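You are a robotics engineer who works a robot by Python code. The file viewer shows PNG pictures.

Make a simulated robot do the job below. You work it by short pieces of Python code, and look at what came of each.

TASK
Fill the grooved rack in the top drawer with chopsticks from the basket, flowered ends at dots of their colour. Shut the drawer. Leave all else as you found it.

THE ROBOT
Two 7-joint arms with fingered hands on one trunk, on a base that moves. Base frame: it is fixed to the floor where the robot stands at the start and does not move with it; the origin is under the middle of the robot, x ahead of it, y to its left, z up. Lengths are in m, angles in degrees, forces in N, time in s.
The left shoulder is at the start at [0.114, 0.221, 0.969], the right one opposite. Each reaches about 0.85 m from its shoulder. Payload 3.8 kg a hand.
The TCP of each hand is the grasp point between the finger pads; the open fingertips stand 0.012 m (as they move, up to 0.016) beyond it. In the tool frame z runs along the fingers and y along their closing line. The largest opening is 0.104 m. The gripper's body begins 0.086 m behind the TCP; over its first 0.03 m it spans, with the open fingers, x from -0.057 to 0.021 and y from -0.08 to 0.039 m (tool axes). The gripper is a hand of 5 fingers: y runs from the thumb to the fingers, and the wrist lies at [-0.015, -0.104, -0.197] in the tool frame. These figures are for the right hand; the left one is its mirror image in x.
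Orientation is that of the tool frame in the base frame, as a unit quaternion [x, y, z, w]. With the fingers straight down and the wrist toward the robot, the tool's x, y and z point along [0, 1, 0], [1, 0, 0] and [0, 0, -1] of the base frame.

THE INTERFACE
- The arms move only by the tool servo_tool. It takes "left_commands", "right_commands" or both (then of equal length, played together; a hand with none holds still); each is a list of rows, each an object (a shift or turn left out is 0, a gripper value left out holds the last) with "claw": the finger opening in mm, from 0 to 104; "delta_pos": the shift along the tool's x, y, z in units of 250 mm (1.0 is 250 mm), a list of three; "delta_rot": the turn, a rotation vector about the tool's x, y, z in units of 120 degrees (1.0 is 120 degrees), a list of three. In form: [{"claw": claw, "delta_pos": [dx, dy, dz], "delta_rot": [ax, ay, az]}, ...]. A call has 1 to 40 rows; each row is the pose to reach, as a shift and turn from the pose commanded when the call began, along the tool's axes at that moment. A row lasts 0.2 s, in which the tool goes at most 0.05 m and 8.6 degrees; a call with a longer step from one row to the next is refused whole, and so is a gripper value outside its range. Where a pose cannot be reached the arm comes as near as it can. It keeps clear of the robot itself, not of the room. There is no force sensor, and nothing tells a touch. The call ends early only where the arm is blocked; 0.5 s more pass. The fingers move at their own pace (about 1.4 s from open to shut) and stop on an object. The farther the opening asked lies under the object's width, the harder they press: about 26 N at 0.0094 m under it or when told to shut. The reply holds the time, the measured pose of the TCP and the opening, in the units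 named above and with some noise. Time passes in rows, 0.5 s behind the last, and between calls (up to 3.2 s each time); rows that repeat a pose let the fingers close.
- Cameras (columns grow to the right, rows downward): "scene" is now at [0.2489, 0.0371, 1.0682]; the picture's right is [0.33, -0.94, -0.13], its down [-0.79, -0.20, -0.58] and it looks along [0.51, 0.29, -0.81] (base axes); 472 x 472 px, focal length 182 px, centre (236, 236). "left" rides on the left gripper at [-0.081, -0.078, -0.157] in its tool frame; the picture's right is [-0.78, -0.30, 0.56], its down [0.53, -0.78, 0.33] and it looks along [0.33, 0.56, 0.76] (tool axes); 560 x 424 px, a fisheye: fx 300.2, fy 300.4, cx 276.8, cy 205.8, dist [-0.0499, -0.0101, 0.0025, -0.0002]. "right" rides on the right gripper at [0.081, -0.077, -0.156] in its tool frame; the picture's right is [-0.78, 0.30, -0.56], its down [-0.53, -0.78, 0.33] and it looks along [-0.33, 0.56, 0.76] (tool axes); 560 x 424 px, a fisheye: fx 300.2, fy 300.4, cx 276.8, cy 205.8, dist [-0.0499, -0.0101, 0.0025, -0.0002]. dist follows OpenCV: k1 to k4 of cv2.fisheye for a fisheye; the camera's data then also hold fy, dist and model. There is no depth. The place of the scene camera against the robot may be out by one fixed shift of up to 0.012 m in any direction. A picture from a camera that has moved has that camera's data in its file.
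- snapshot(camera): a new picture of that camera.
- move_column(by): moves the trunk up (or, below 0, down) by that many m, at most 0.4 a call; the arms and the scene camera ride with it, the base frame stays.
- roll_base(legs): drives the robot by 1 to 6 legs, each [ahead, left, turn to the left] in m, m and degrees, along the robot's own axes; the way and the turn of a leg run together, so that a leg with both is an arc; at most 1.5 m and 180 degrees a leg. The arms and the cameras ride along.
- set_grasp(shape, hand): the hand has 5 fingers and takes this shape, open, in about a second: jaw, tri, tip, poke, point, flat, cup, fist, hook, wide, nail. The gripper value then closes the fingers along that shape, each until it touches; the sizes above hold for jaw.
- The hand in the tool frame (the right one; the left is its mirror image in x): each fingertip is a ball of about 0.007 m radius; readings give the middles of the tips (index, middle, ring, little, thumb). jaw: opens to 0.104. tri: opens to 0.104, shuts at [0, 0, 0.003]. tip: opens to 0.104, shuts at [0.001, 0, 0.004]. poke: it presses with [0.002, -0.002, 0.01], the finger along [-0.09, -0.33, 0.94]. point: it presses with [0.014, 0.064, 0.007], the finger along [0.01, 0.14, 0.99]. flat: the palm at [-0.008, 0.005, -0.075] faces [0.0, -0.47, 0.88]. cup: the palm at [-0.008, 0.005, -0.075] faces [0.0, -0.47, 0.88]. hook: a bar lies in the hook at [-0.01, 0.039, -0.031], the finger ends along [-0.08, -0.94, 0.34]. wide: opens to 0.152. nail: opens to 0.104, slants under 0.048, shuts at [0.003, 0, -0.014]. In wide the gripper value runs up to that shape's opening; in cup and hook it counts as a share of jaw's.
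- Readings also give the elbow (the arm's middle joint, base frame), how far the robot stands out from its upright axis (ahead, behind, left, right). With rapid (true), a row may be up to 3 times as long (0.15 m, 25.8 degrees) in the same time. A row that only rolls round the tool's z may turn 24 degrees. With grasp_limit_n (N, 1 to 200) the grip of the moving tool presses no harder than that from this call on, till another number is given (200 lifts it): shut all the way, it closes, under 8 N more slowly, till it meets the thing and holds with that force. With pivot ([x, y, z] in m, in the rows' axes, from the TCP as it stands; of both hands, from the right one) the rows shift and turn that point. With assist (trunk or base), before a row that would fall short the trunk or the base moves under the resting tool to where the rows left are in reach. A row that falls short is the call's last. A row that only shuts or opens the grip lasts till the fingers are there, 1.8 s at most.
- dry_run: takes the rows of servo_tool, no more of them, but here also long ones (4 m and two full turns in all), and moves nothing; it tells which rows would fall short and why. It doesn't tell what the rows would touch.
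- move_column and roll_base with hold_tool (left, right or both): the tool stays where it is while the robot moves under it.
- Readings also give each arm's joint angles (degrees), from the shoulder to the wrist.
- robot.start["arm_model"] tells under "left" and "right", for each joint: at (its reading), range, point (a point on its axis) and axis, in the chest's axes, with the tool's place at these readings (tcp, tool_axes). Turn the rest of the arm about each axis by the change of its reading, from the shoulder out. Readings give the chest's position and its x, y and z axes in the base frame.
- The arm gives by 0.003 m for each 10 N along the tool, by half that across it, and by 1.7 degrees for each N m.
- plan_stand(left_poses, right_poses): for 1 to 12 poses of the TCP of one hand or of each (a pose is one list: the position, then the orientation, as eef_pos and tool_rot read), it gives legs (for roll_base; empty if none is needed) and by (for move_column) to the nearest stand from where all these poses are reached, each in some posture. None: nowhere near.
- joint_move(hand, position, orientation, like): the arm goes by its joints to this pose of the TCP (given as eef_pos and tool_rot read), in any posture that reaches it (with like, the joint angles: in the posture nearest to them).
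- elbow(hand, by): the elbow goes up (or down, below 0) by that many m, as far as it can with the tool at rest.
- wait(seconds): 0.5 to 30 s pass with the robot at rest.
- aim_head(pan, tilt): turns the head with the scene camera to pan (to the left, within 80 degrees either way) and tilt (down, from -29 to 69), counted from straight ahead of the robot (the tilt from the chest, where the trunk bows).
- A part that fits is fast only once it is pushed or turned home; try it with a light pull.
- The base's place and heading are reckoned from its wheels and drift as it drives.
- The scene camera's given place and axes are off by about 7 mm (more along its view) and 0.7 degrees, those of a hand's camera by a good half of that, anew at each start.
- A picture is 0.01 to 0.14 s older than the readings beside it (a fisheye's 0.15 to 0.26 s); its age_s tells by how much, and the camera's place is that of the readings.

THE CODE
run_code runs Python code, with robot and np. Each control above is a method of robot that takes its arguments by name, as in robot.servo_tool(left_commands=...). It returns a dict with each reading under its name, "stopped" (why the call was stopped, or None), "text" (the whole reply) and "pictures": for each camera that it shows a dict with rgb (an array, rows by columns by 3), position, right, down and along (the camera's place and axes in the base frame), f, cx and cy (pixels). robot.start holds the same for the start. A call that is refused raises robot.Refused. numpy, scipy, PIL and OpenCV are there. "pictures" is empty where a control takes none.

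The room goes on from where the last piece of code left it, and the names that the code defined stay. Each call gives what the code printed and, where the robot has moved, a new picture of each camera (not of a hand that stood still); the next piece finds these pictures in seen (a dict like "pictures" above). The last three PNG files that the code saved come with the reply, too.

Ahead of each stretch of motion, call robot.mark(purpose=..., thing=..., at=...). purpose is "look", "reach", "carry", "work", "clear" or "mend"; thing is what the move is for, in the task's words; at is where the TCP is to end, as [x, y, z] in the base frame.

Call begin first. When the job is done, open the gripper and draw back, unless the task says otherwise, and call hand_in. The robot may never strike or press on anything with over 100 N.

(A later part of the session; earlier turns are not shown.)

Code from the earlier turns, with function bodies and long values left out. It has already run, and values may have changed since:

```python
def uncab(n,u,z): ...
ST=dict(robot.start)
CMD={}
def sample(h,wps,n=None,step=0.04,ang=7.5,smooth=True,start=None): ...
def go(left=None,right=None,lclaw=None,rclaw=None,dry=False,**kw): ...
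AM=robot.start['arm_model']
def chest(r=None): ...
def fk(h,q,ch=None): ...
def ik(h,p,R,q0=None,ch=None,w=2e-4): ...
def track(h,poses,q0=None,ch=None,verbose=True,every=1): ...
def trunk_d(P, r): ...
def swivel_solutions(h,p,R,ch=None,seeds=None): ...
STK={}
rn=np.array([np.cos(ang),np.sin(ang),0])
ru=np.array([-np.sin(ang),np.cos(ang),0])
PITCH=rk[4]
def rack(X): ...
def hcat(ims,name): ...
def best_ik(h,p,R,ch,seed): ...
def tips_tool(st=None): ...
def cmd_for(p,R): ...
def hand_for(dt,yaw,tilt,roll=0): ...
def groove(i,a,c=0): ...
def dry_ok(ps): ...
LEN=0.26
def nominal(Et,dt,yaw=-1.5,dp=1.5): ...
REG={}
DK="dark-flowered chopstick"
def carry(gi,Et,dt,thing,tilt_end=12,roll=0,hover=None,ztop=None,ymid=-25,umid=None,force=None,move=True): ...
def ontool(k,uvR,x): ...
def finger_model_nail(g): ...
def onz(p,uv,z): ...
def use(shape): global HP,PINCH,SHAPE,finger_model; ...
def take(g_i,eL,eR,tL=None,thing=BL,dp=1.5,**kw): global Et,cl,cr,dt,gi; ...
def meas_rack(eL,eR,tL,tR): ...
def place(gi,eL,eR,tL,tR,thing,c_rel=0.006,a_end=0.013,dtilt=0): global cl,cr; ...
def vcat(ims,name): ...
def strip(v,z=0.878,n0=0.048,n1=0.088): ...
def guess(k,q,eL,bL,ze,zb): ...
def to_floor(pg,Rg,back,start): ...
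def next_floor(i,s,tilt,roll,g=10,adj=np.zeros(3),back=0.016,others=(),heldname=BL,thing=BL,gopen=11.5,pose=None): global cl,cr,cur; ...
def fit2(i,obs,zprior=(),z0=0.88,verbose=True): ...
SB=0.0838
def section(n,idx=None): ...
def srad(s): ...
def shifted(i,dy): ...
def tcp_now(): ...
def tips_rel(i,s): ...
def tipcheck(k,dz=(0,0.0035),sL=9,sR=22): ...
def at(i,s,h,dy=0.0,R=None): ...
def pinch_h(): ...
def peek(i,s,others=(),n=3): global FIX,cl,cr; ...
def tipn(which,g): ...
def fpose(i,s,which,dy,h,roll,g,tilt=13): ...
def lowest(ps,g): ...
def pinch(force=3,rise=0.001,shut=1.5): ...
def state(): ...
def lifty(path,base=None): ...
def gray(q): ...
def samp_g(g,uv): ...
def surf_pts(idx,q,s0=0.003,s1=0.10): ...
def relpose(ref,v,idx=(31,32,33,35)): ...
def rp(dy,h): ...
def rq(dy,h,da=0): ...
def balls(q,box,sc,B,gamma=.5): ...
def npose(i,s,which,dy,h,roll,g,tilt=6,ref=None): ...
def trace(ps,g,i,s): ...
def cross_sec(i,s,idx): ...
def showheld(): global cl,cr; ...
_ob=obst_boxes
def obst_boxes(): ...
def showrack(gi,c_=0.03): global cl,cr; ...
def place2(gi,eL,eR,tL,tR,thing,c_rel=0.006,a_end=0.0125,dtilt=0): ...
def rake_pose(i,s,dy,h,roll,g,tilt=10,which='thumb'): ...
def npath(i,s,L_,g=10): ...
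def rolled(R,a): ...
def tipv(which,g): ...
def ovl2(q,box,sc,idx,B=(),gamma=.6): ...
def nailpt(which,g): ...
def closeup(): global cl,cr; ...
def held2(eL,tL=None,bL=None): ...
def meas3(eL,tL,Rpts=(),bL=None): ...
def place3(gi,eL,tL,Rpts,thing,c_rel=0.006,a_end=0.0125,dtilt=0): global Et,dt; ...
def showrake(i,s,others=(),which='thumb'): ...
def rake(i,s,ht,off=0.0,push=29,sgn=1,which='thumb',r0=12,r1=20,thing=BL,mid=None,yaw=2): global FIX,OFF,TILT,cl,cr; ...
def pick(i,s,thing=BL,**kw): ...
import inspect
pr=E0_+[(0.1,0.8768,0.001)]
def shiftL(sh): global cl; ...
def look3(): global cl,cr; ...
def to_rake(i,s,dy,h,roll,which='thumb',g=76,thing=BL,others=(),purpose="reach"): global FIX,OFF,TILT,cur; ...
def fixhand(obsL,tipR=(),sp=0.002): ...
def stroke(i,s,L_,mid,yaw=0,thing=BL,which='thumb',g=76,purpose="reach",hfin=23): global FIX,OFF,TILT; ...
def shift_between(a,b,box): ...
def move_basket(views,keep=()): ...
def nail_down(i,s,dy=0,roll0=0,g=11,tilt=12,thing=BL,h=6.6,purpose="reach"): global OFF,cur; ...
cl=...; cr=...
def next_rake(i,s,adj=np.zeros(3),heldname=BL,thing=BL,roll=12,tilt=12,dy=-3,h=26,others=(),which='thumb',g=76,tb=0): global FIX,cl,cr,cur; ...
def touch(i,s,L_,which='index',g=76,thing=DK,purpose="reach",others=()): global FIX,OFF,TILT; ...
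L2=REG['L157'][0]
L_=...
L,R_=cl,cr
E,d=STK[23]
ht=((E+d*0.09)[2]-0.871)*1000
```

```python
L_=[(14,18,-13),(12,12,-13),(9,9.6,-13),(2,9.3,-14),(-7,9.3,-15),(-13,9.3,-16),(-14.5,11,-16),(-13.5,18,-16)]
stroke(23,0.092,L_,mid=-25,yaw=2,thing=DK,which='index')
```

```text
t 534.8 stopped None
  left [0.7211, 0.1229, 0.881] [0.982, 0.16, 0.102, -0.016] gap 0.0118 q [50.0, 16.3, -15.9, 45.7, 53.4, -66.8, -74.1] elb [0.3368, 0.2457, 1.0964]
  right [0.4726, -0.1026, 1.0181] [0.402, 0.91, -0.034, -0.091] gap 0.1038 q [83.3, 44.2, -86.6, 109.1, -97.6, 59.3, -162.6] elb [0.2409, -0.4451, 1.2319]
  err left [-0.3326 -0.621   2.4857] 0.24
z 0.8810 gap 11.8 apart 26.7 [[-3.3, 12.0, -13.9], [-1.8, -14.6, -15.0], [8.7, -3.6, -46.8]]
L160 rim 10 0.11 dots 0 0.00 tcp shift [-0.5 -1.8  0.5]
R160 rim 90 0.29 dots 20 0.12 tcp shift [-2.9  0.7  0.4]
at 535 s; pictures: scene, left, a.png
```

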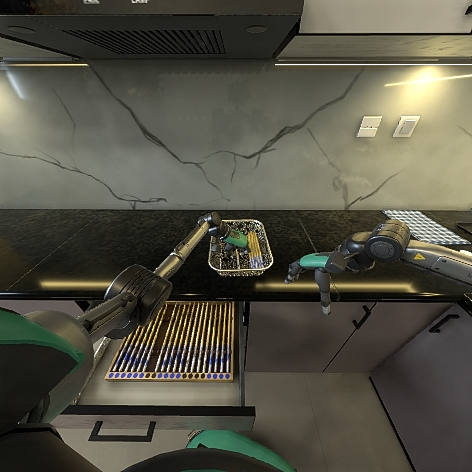

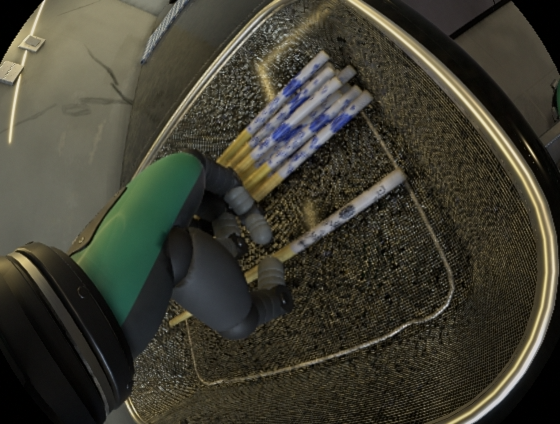

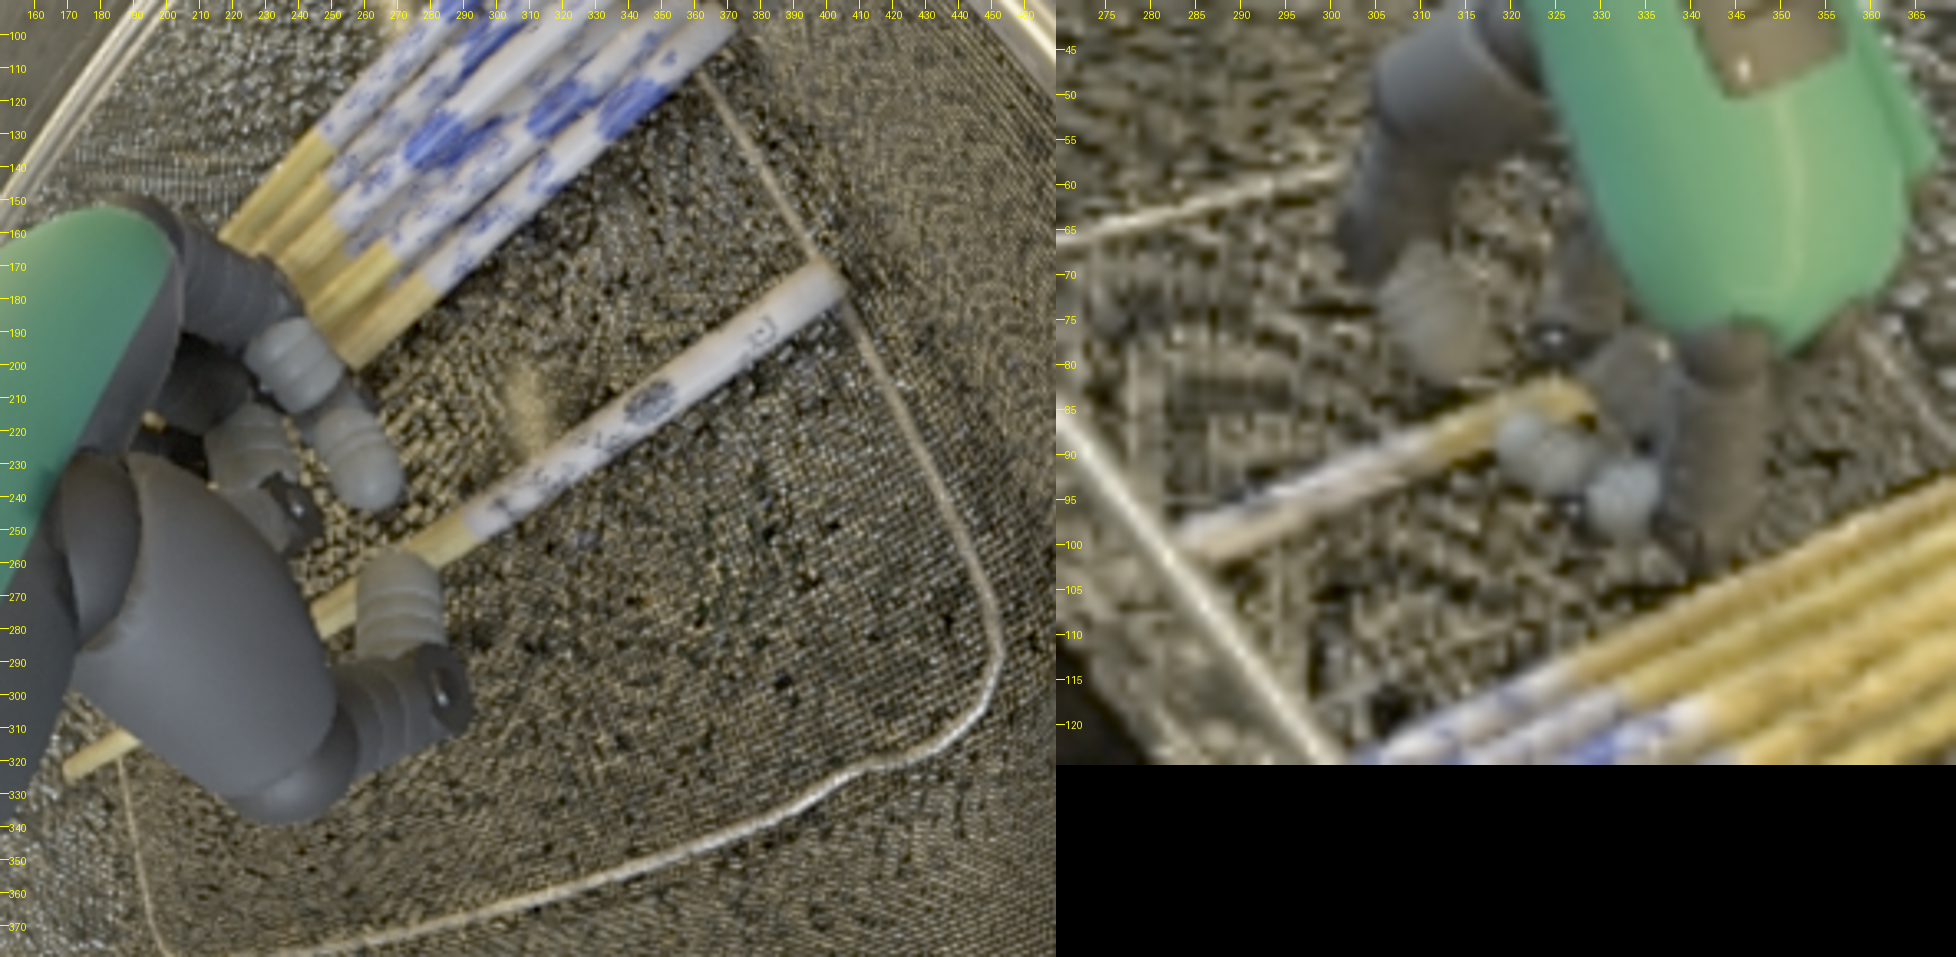

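```python
L,R_=cl,cr
fit2(23,[(L,402,172.5,0),(L,292,249.5,SB),(R_,311,89.3,SB),(L,169,324,LEN),(R_,286,100,None),(R_,323,84,None)],pr)
for s_ in(0.09,0.1,0.125): cross_sec(23,s_,[23,22])
print(tips_rel(23,0.1))
hcat([ovl2(cl,(230,80,440,290),4.5,(23,22),[]),ovl2(cr,(275,50,375,125),10,(23,22),[(x,0.007) for x in tips_tool()[:2]])],'a.png')
```

```text
23 E [ 0.0661 -0.294   0.8752] band [ 0.1497 -0.2885  0.8771] tip [ 0.3255 -0.2768  0.8811] yaw 3.8 chi 1.6
23: 0.0/6.2  22: 52.1/8.2
23: 0.0/6.4  22: 52.2/7.7
23: 0.0/7.0  22: 52.2/6.5
[(14.5, 23.3), (-12.2, 24.6)]
at 535 s; pictures: a.png
```

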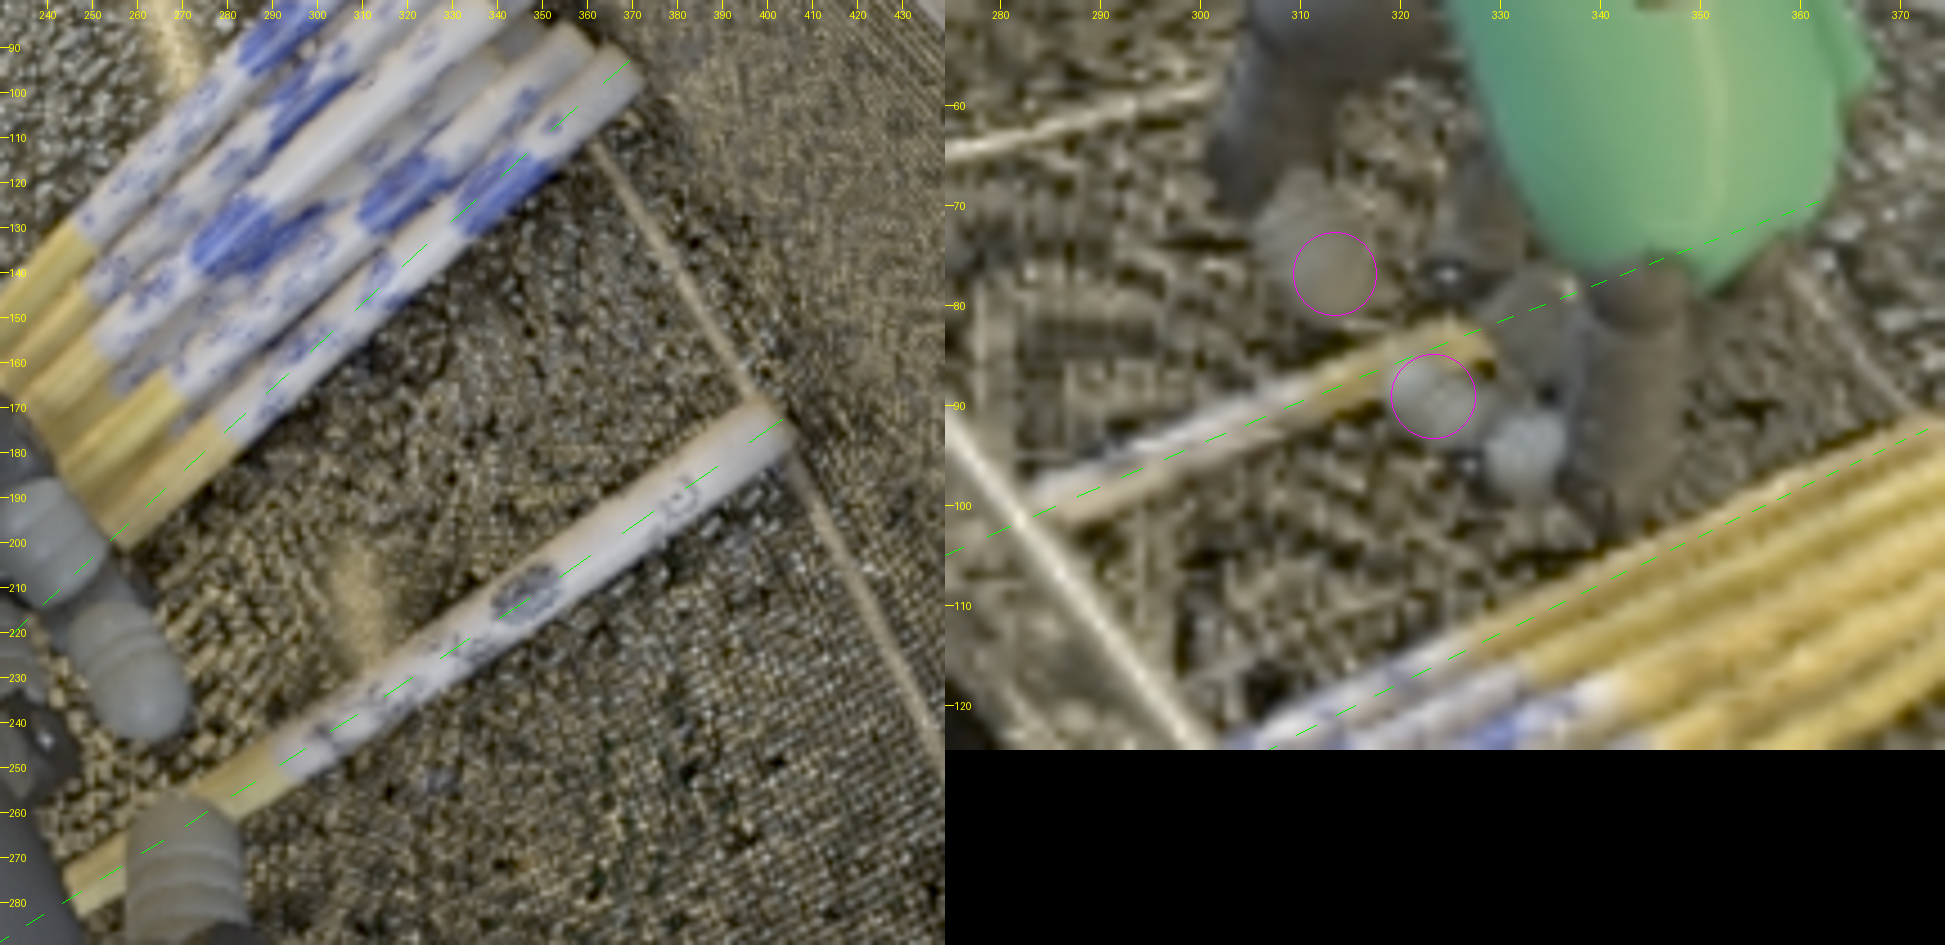

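```python
pick(23,0.1,thing=DK,h=6.6)
```

```text
ip -36.0/12.7  thumb -13.0/ 7.3  index  13.0/ 6.0  dip  30.0/ 8.6
t 537.1 stopped None
  left [0.7306, 0.1277, 0.8645] [0.986, 0.13, 0.105, -0.015] gap 0.0063 q [56.0, 14.1, -15.7, 32.0, 55.6, -64.7, -84.6] elb [0.3543, 0.2293, 1.1206]
  right [0.4724, -0.1027, 1.0182] [0.402, 0.91, -0.034, -0.091] gap 0.1038 q [83.3, 44.2, -86.6, 109.1, -97.6, 59.3, -162.6] elb [0.2409, -0.4451, 1.2319]
  err left [0.6042 0.0215 2.5384] 0.26
z 0.8645 gap 6.3 apart 19.6 [[-4.0, 8.9, -14.9], [-2.7, -10.6, -15.6], [7.8, -3.6, -51.1]]
t 539.1 stopped None
  left [0.7149, 0.1341, 0.9556] [0.986, 0.13, 0.106, -0.015] gap 0.0039 q [50.9, 20.1, -15.0, 57.4, 54.5, -77.7, -69.7] elb [0.3369, 0.2662, 1.1031]
  right [0.4725, -0.1026, 1.0181] [0.402, 0.91, -0.034, -0.091] gap 0.1038 q [83.3, 44.2, -86.6, 109.1, -97.6, 59.3, -162.6] elb [0.2409, -0.4451, 1.2319]
  err left [1.4476 0.7368 1.6384] 0.26
z 0.9556 gap 3.9 apart 18.3 [[-4.2, 6.8, -13.2], [-2.0, -11.3, -15.0], [8.2, -2.9, -53.8]]
L161 rim 73 0.15 dots 0 0.00 tcp shift [ 0.2  0.1 -1.6]
R161 rim 82 0.29 dots 20 0.11 tcp shift [-3.   0.7  0.4]
at 539 s; pictures: scene, left, a.png
```

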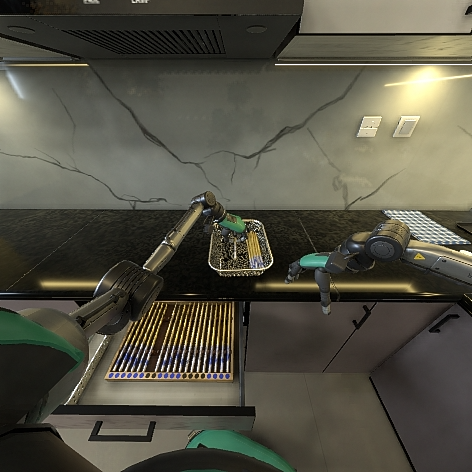

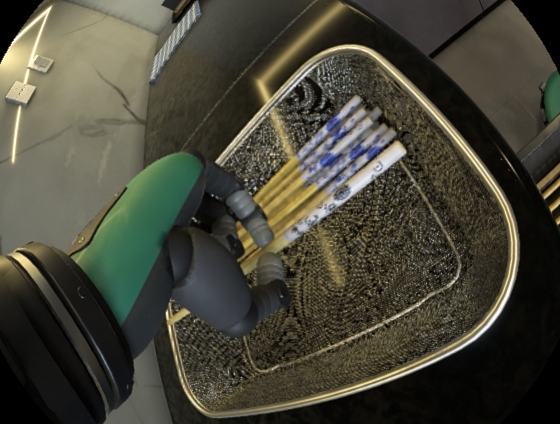

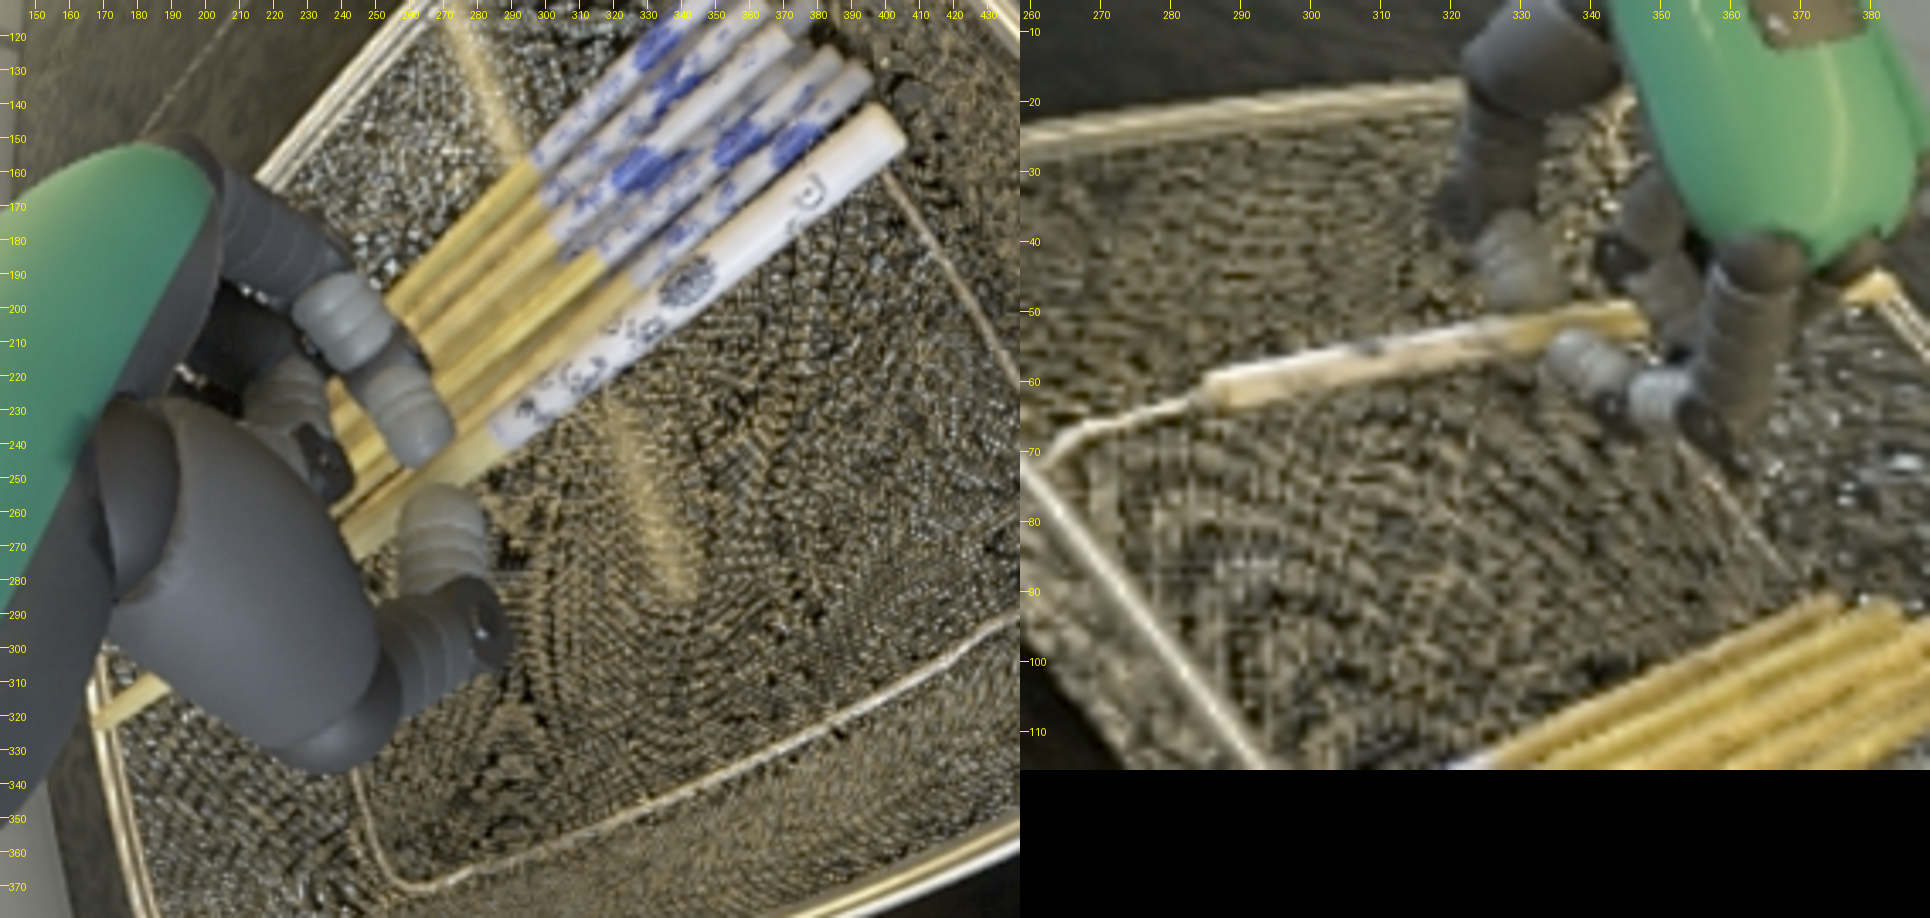

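```python
Et,dt=held2((401.5,145),(167,323)); del STK[23]; gi=6
yw=np.degrees(np.arctan2(dt[1],dt[0]))
if carry(gi,*nominal(Et,dt,yaw=yw,dp=-1),DK,tilt_end=9,roll=0,ymid=34): state(); showrack(gi)
```

```text
s 0.1008 yaw 2.4 pitch 12.8 pin [-0.003  -0.0017 -0.0122] end in R [287.5858  60.536 ]
hover 0.035 ztop 0.985 [('s-counter', 0.017), ('s-front', 0.019), ('h-counter', 0.028), ('s-basket', 0.04)]
t 544.1 stopped None
  left [0.4159, 0.3596, 0.7145] [0.99, 0.12, 0.078, -0.01] gap 0.0034 q [-13.6, 28.1, 21.0, 80.3, 71.5, -73.4, -105.6] elb [0.0787, 0.3541, 1.0127]
  right [0.4725, -0.1025, 1.0181] [0.402, 0.91, -0.034, -0.091] gap 0.1038 q [83.4, 44.2, -86.6, 109.2, -97.6, 59.4, -162.6] elb [0.241, -0.4444, 1.2317]
  err left [-0.0454  0.4874  0.44  ] 0.14
[[-0.0042  0.008  -0.0146]
 [-0.0035 -0.011  -0.0144]]
z 0.7145 gap 3.4 apart 19.0 [[-4.2, 8.0, -14.6], [-3.5, -11.0, -14.4], [8.2, -2.9, -53.8]]
L162 rim 0 0.00 dots 17 0.03 tcp shift [ 0.6 -1.5  2.3]
R162 rim 103 0.34 dots 20 0.11 tcp shift [-2.9  0.7  0.4]
expect end [401.5 145. ] [67.0695 84.1701] far [190.625  306.3711] [163.4681  53.1781]
at 544 s; pictures: scene, left, a.png
```

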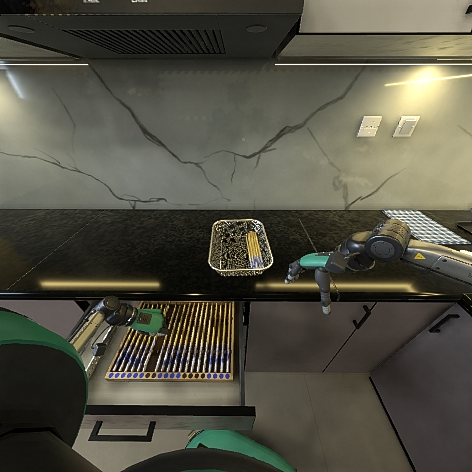

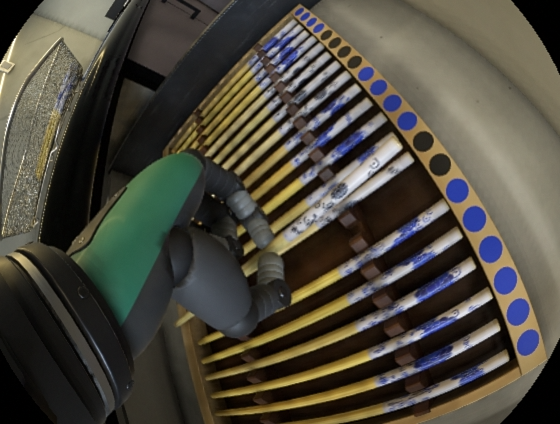

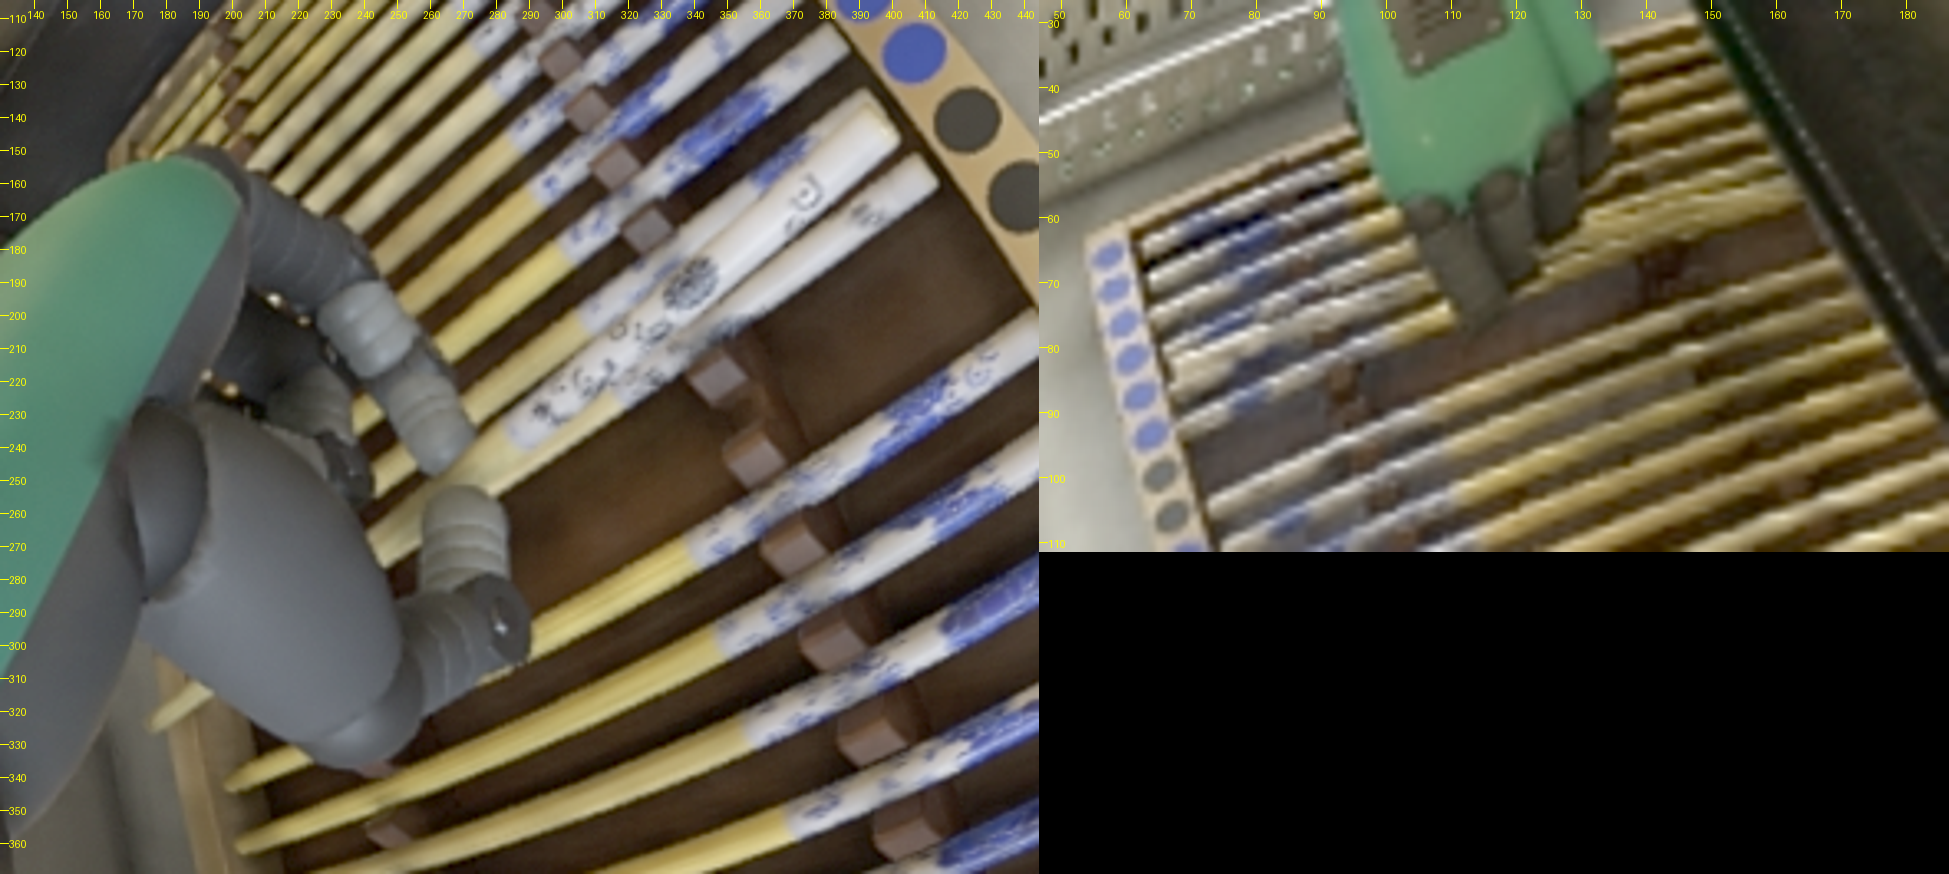

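```python
meas3((397.5,141),(175.5,324.5),[])
place3(6,(397.5,141),(175.5,324.5),[(68,83.3),(82,77.8),(104,70.3)],DK,c_rel=0.006,dtilt=1.5)
```

```text
end [ 0.0127 -0.1202  0.0492] tip [ 0.2707 -0.1197  0.0173] res [-0.  -0.   0.3  0.4]
 bar 0.071 groove 5.99 height 0.0420
 bar 0.196 groove 5.98 height 0.0266
end [ 0.0127 -0.121   0.0479] tip [ 0.2708 -0.1198  0.0173] res [-0.1 -0.2  0.8  0.1 -0.6  0.   0.4]
 bar 0.071 groove 6.03 height 0.0410
 bar 0.196 groove 6.00 height 0.0262
s 0.1006 dyaw -0.3 shift [ 0.      0.0003 -0.03  ] slope 6.8 pin [-0.0035 -0.0017 -0.0108]
[('h-counter', 0.029), ('h-front', 0.06)]
t 546.0 stopped None
  left [0.4173, 0.3606, 0.6848] [0.989, 0.116, 0.092, -0.011] gap 0.0034 q [-11.2, 26.8, 19.6, 73.7, 71.7, -70.2, -111.9] elb [0.0866, 0.3475, 1.0086]
  right [0.4725, -0.1025, 1.0181] [0.402, 0.91, -0.034, -0.091] gap 0.1038 q [83.4, 44.2, -86.6, 109.2, -97.6, 59.4, -162.6] elb [0.241, -0.4444, 1.2317]
  err left [1.1201 1.1204 0.65  ] 0.2
z 0.6848 gap 3.4 apart 19.0 [[-4.2, 8.0, -14.6], [-3.5, -11.0, -14.4], [8.2, -2.9, -53.8]]
L163 rim 0 0.00 dots 16 0.05 tcp shift [-0.7 -0.2  2.1]
R163 rim 103 0.34 dots 20 0.12 tcp shift [-2.9  0.7  0.4]
expect end [397.5 141. ] [69.315  92.1256] far [197.4754 307.5919] [161.8392  62.5646]
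at 546 s; pictures: scene, left, a.png
```

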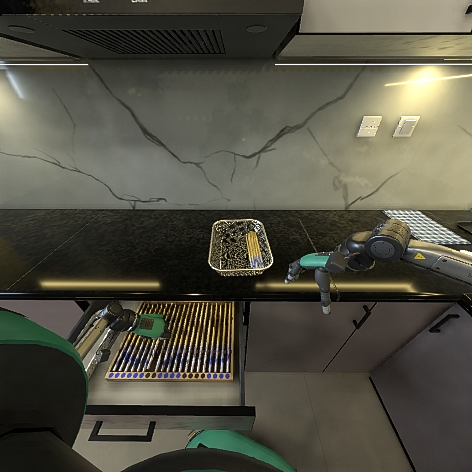

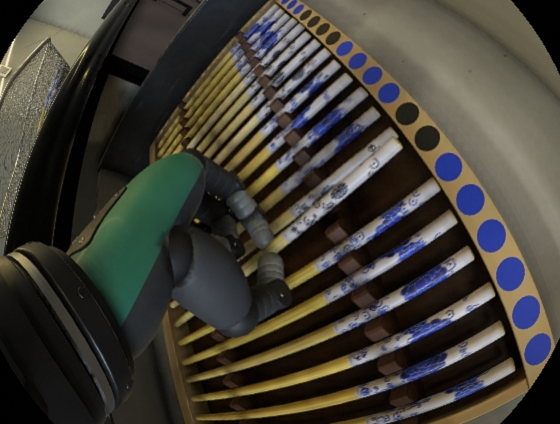

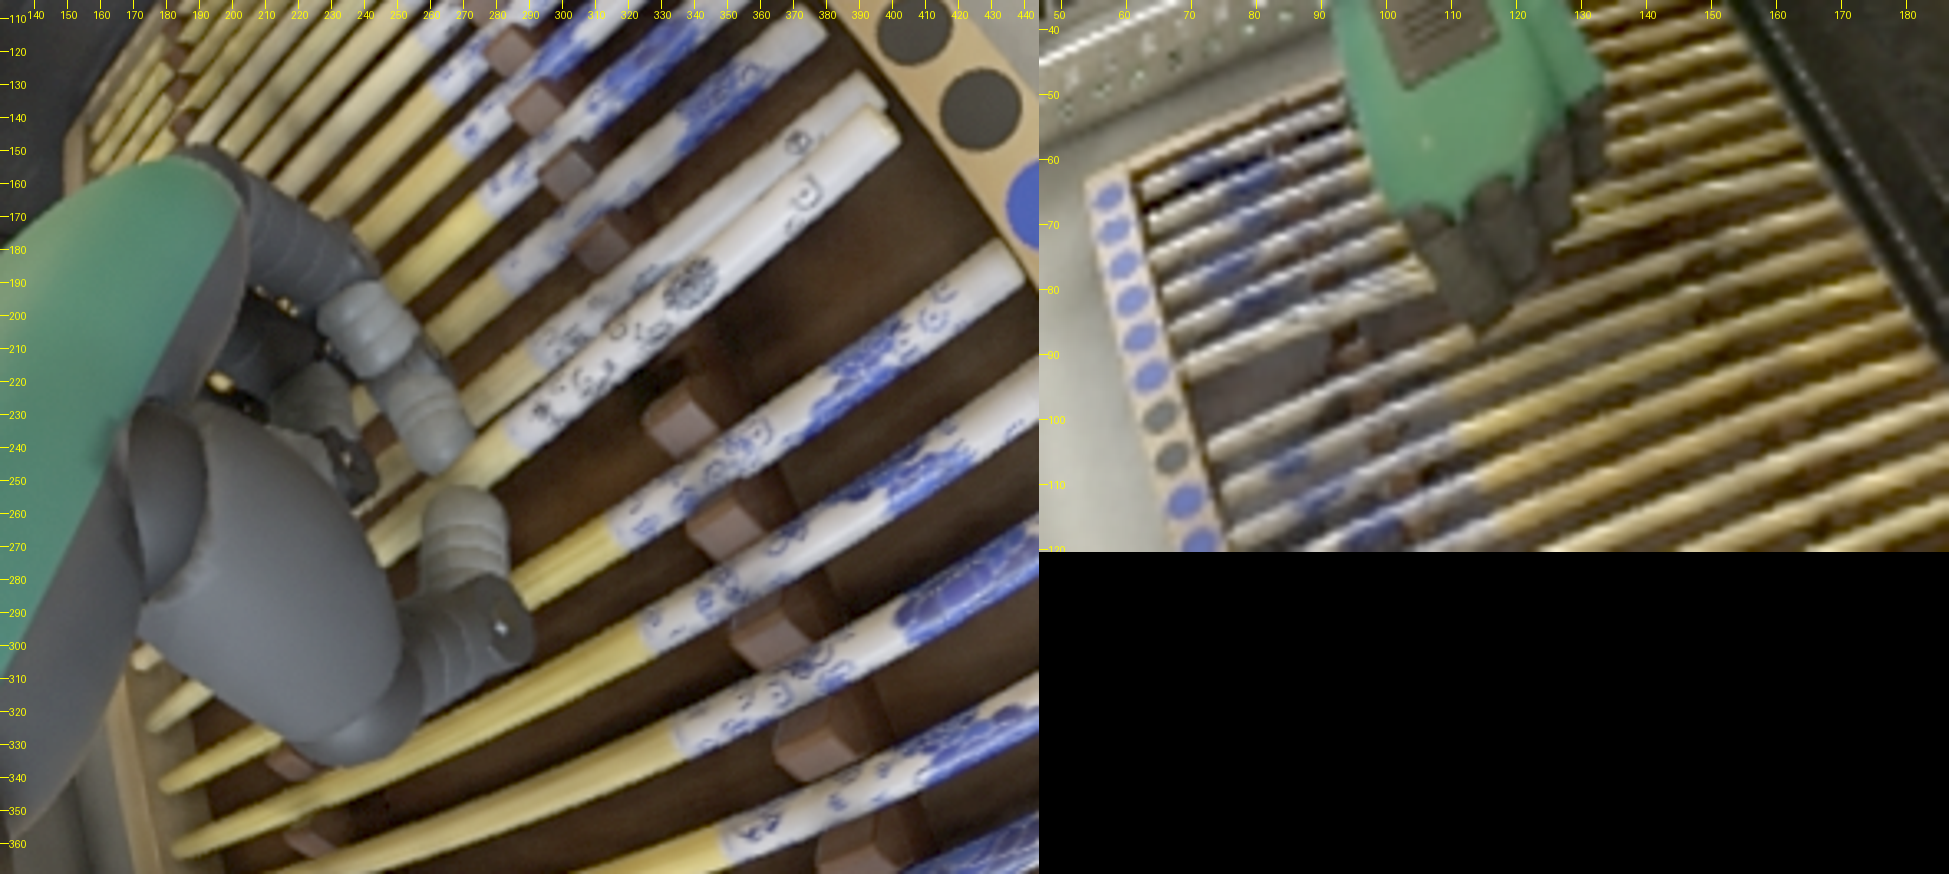

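```python
E,T,_,_=meas3((397.5,141),(175.5,324.5),[(70,92),(85,86),(106,78.5)])
adj=groove(gi,0.0125,0)-E; adj=(adj@rn)*rn+(-rack((E+T)/2)[1]-PITCH*gi)*ru; print(adj)
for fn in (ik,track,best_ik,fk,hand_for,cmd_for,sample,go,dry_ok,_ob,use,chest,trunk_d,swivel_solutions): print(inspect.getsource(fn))
print({k:v for k,v in ST.items() if k not in('pictures','text')})
print(robot.start['arm_model']['left'])
```

```text
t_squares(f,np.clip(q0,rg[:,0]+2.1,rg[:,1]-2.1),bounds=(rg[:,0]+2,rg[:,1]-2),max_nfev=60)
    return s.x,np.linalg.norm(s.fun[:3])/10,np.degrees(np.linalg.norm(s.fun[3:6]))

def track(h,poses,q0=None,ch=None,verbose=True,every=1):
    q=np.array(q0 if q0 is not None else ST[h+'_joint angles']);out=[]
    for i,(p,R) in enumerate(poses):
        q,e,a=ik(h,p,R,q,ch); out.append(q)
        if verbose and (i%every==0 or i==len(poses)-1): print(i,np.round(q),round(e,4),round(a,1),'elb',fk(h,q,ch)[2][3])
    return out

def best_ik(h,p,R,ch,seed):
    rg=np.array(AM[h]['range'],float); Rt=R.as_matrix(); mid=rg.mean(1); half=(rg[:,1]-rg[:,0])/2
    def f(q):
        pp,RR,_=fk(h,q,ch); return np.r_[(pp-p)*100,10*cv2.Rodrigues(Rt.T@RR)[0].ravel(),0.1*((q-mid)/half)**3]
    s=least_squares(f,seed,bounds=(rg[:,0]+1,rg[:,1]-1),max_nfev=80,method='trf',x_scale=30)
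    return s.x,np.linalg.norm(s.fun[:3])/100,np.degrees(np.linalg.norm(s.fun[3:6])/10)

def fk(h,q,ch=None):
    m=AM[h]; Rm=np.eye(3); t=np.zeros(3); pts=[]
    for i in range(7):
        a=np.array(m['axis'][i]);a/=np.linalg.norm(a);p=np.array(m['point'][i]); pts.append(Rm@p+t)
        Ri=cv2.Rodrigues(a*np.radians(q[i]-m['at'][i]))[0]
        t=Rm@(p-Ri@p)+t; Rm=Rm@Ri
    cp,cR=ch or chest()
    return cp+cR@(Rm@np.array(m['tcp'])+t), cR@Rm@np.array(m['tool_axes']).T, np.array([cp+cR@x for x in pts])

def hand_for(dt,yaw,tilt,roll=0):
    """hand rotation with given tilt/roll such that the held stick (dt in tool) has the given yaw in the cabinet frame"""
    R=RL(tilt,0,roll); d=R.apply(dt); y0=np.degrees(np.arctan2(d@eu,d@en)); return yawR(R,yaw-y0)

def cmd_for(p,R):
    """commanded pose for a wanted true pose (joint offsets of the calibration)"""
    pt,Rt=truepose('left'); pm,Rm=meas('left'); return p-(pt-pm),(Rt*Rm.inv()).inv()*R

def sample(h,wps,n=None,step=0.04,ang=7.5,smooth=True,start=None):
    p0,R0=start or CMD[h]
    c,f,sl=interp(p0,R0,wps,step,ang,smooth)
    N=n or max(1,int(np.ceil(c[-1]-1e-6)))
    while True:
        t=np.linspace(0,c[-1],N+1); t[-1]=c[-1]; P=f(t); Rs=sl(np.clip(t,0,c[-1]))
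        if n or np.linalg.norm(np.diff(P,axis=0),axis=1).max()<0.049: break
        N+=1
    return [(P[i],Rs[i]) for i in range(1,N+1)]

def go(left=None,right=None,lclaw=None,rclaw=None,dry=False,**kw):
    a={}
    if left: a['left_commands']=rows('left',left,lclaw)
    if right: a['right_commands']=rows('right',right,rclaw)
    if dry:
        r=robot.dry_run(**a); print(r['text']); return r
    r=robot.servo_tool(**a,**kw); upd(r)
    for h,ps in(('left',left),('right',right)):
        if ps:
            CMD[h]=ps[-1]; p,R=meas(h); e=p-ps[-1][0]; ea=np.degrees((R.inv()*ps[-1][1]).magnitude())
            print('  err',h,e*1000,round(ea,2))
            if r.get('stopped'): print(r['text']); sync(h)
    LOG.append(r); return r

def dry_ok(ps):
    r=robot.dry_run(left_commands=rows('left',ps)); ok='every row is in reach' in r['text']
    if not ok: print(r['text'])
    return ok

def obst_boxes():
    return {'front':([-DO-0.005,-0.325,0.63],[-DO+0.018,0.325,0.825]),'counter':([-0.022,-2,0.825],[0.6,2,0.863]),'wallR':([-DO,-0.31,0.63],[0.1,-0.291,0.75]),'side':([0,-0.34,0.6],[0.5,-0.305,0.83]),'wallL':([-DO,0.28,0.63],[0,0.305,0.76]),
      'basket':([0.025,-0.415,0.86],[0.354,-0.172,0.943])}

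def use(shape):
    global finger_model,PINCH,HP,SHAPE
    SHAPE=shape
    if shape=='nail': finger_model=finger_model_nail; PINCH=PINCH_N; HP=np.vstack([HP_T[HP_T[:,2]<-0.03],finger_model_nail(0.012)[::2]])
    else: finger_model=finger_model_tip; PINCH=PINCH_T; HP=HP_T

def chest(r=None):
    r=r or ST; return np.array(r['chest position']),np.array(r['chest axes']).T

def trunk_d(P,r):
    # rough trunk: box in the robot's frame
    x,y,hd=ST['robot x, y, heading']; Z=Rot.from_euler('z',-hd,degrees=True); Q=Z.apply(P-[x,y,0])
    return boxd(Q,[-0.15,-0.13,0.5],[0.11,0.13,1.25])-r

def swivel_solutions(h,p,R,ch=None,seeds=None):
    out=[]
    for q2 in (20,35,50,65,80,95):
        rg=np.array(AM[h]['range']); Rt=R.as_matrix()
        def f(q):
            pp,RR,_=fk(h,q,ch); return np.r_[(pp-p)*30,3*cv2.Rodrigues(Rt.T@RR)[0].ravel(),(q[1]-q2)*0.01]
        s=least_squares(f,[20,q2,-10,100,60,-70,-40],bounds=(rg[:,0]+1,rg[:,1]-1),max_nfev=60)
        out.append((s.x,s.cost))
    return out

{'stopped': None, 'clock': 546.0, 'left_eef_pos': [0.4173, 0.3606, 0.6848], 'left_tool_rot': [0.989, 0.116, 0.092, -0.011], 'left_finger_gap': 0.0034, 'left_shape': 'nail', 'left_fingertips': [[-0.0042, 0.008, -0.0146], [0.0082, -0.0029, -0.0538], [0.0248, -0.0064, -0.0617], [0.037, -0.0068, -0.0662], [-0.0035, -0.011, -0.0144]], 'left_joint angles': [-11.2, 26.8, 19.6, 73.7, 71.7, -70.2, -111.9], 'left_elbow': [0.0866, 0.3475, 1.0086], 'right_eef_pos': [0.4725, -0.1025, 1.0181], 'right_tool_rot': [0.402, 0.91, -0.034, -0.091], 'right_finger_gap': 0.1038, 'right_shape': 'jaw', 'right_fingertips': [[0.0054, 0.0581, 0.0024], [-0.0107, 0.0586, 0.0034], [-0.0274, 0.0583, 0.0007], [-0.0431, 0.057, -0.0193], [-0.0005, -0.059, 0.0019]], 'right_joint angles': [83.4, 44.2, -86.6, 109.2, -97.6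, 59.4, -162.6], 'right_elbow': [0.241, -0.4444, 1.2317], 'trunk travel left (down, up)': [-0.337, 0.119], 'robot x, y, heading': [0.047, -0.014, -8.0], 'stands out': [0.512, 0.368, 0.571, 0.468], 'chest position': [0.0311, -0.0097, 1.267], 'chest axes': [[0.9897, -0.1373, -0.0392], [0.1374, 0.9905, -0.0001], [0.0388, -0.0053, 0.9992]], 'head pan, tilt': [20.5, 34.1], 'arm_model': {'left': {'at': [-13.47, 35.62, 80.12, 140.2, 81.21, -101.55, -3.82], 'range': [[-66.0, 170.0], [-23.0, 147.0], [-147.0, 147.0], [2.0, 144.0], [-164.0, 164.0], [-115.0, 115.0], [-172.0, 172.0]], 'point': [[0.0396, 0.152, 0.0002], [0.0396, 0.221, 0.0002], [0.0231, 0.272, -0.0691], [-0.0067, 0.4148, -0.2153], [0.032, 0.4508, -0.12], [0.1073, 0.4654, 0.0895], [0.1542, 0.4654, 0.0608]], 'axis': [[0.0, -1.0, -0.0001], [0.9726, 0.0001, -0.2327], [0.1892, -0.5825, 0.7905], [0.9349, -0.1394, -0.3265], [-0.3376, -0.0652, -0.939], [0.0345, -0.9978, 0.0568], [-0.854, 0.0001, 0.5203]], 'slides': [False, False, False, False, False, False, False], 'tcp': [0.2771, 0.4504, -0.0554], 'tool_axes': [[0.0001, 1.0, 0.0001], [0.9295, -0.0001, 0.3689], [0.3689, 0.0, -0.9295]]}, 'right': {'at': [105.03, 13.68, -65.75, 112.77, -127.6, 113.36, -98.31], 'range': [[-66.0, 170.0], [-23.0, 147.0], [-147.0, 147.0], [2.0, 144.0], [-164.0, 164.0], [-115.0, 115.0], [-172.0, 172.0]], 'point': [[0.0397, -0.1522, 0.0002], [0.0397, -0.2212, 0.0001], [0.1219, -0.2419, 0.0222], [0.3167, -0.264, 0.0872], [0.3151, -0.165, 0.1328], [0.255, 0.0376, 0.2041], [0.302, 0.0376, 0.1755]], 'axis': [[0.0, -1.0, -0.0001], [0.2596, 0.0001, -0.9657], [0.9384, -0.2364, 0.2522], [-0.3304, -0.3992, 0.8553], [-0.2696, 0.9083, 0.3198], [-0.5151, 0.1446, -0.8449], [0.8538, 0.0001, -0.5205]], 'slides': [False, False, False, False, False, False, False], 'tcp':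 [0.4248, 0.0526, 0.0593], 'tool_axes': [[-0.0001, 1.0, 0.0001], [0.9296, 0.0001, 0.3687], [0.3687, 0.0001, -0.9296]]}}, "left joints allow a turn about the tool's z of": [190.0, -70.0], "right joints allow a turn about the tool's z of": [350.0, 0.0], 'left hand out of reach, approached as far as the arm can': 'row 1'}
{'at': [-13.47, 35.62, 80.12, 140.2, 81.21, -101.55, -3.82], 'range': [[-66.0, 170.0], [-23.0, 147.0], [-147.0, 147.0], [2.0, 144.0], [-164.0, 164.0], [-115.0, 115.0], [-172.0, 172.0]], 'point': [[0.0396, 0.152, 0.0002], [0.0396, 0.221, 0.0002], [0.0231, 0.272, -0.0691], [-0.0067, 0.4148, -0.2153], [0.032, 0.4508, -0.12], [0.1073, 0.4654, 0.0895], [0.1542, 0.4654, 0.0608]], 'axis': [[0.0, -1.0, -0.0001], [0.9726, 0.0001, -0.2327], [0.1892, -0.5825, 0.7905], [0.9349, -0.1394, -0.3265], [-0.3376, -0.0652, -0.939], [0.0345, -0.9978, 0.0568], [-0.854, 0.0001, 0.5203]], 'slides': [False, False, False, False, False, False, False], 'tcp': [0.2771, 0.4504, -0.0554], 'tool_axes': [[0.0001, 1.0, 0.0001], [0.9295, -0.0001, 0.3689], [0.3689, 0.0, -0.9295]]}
at 546 s; pictures: none, as the robot has not moved
```

```python
E,T,_,_=meas3((397.5,141),(175.5,324.5),[(70,92),(85,86),(106,78.5)]); print(adj)
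rg=np.array(AM['left']['range'],float); ch=chest(); q0=np.array(ST['left_joint angles'])
Rnow=CMD['left'][1]
def Rpush(tilt,yaw=0,roll=0): return hand_for(np.array([1.,0,0]),yaw,tilt,roll)
print(np.round(Rpush(10).as_quat(),3))
for n,z in((-0.335,0.78),):
  for u in(0.0,0.1,0.2,0.27):
    for tilt in(10,30,45):
      o=[]
      for yaw in(-50,-25,0,25):
        q,e,a=best_ik('left',uncab(n,u,z),Rpush(tilt,yaw),ch,q0); m=np.minimum(q-rg[:,0],rg[:,1]-q)
        o.append('%d:%s'%(yaw,'--' if e>0.002 or a>1 else 'm%d(j%d)'%(m.min(),m.argmin()+1)))
      print(u,tilt,o)
```

```text
end [ 0.0135 -0.1194  0.0164] tip [ 0.2724 -0.1201 -0.0073] res [-0.1 -0.2  0.8  0.1 -0.3 -0.1  0.1]
 bar 0.071 groove 5.97 height 0.0111
 bar 0.196 groove 5.99 height -0.0003
[-0.0009 -0.0006 -0.    ]
[ 0.991  0.104  0.087 -0.009]
0.0 10 ['-50:m10(j1)', '-25:m11(j1)', '0:m10(j1)', '25:m4(j1)']
0.0 30 ['-50:m7(j7)', '-25:m9(j1)', '0:m4(j1)', '25:m1(j1)']
0.0 45 ['-50:--', '-25:--', '0:m1(j7)', '25:--']
0.1 10 ['-50:m10(j1)', '-25:m13(j1)', '0:m15(j1)', '25:m16(j1)']
0.1 30 ['-50:--', '-25:m8(j7)', '0:m15(j1)', '25:m7(j2)']
0.1 45 ['-50:--', '-25:--', '0:m1(j7)', '25:m2(j2)']
0.2 10 ['-50:m4(j7)', '-25:m15(j1)', '0:m18(j1)', '25:m22(j1)']
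0.2 30 ['-50:--', '-25:--', '0:m14(j7)', '25:m17(j2)']
0.2 45 ['-50:--', '-25:--', '0:--', '25:m11(j2)']
0.27 10 ['-50:--', '-25:m9(j7)', '0:m18(j6)', '25:m23(j6)']
0.27 30 ['-50:--', '-25:--', '0:m7(j7)', '25:m26(j7)']
0.27 45 ['-50:--', '-25:--', '0:--', '25:m10(j7)']
at 546 s; pictures: none, as the robot has not moved
```

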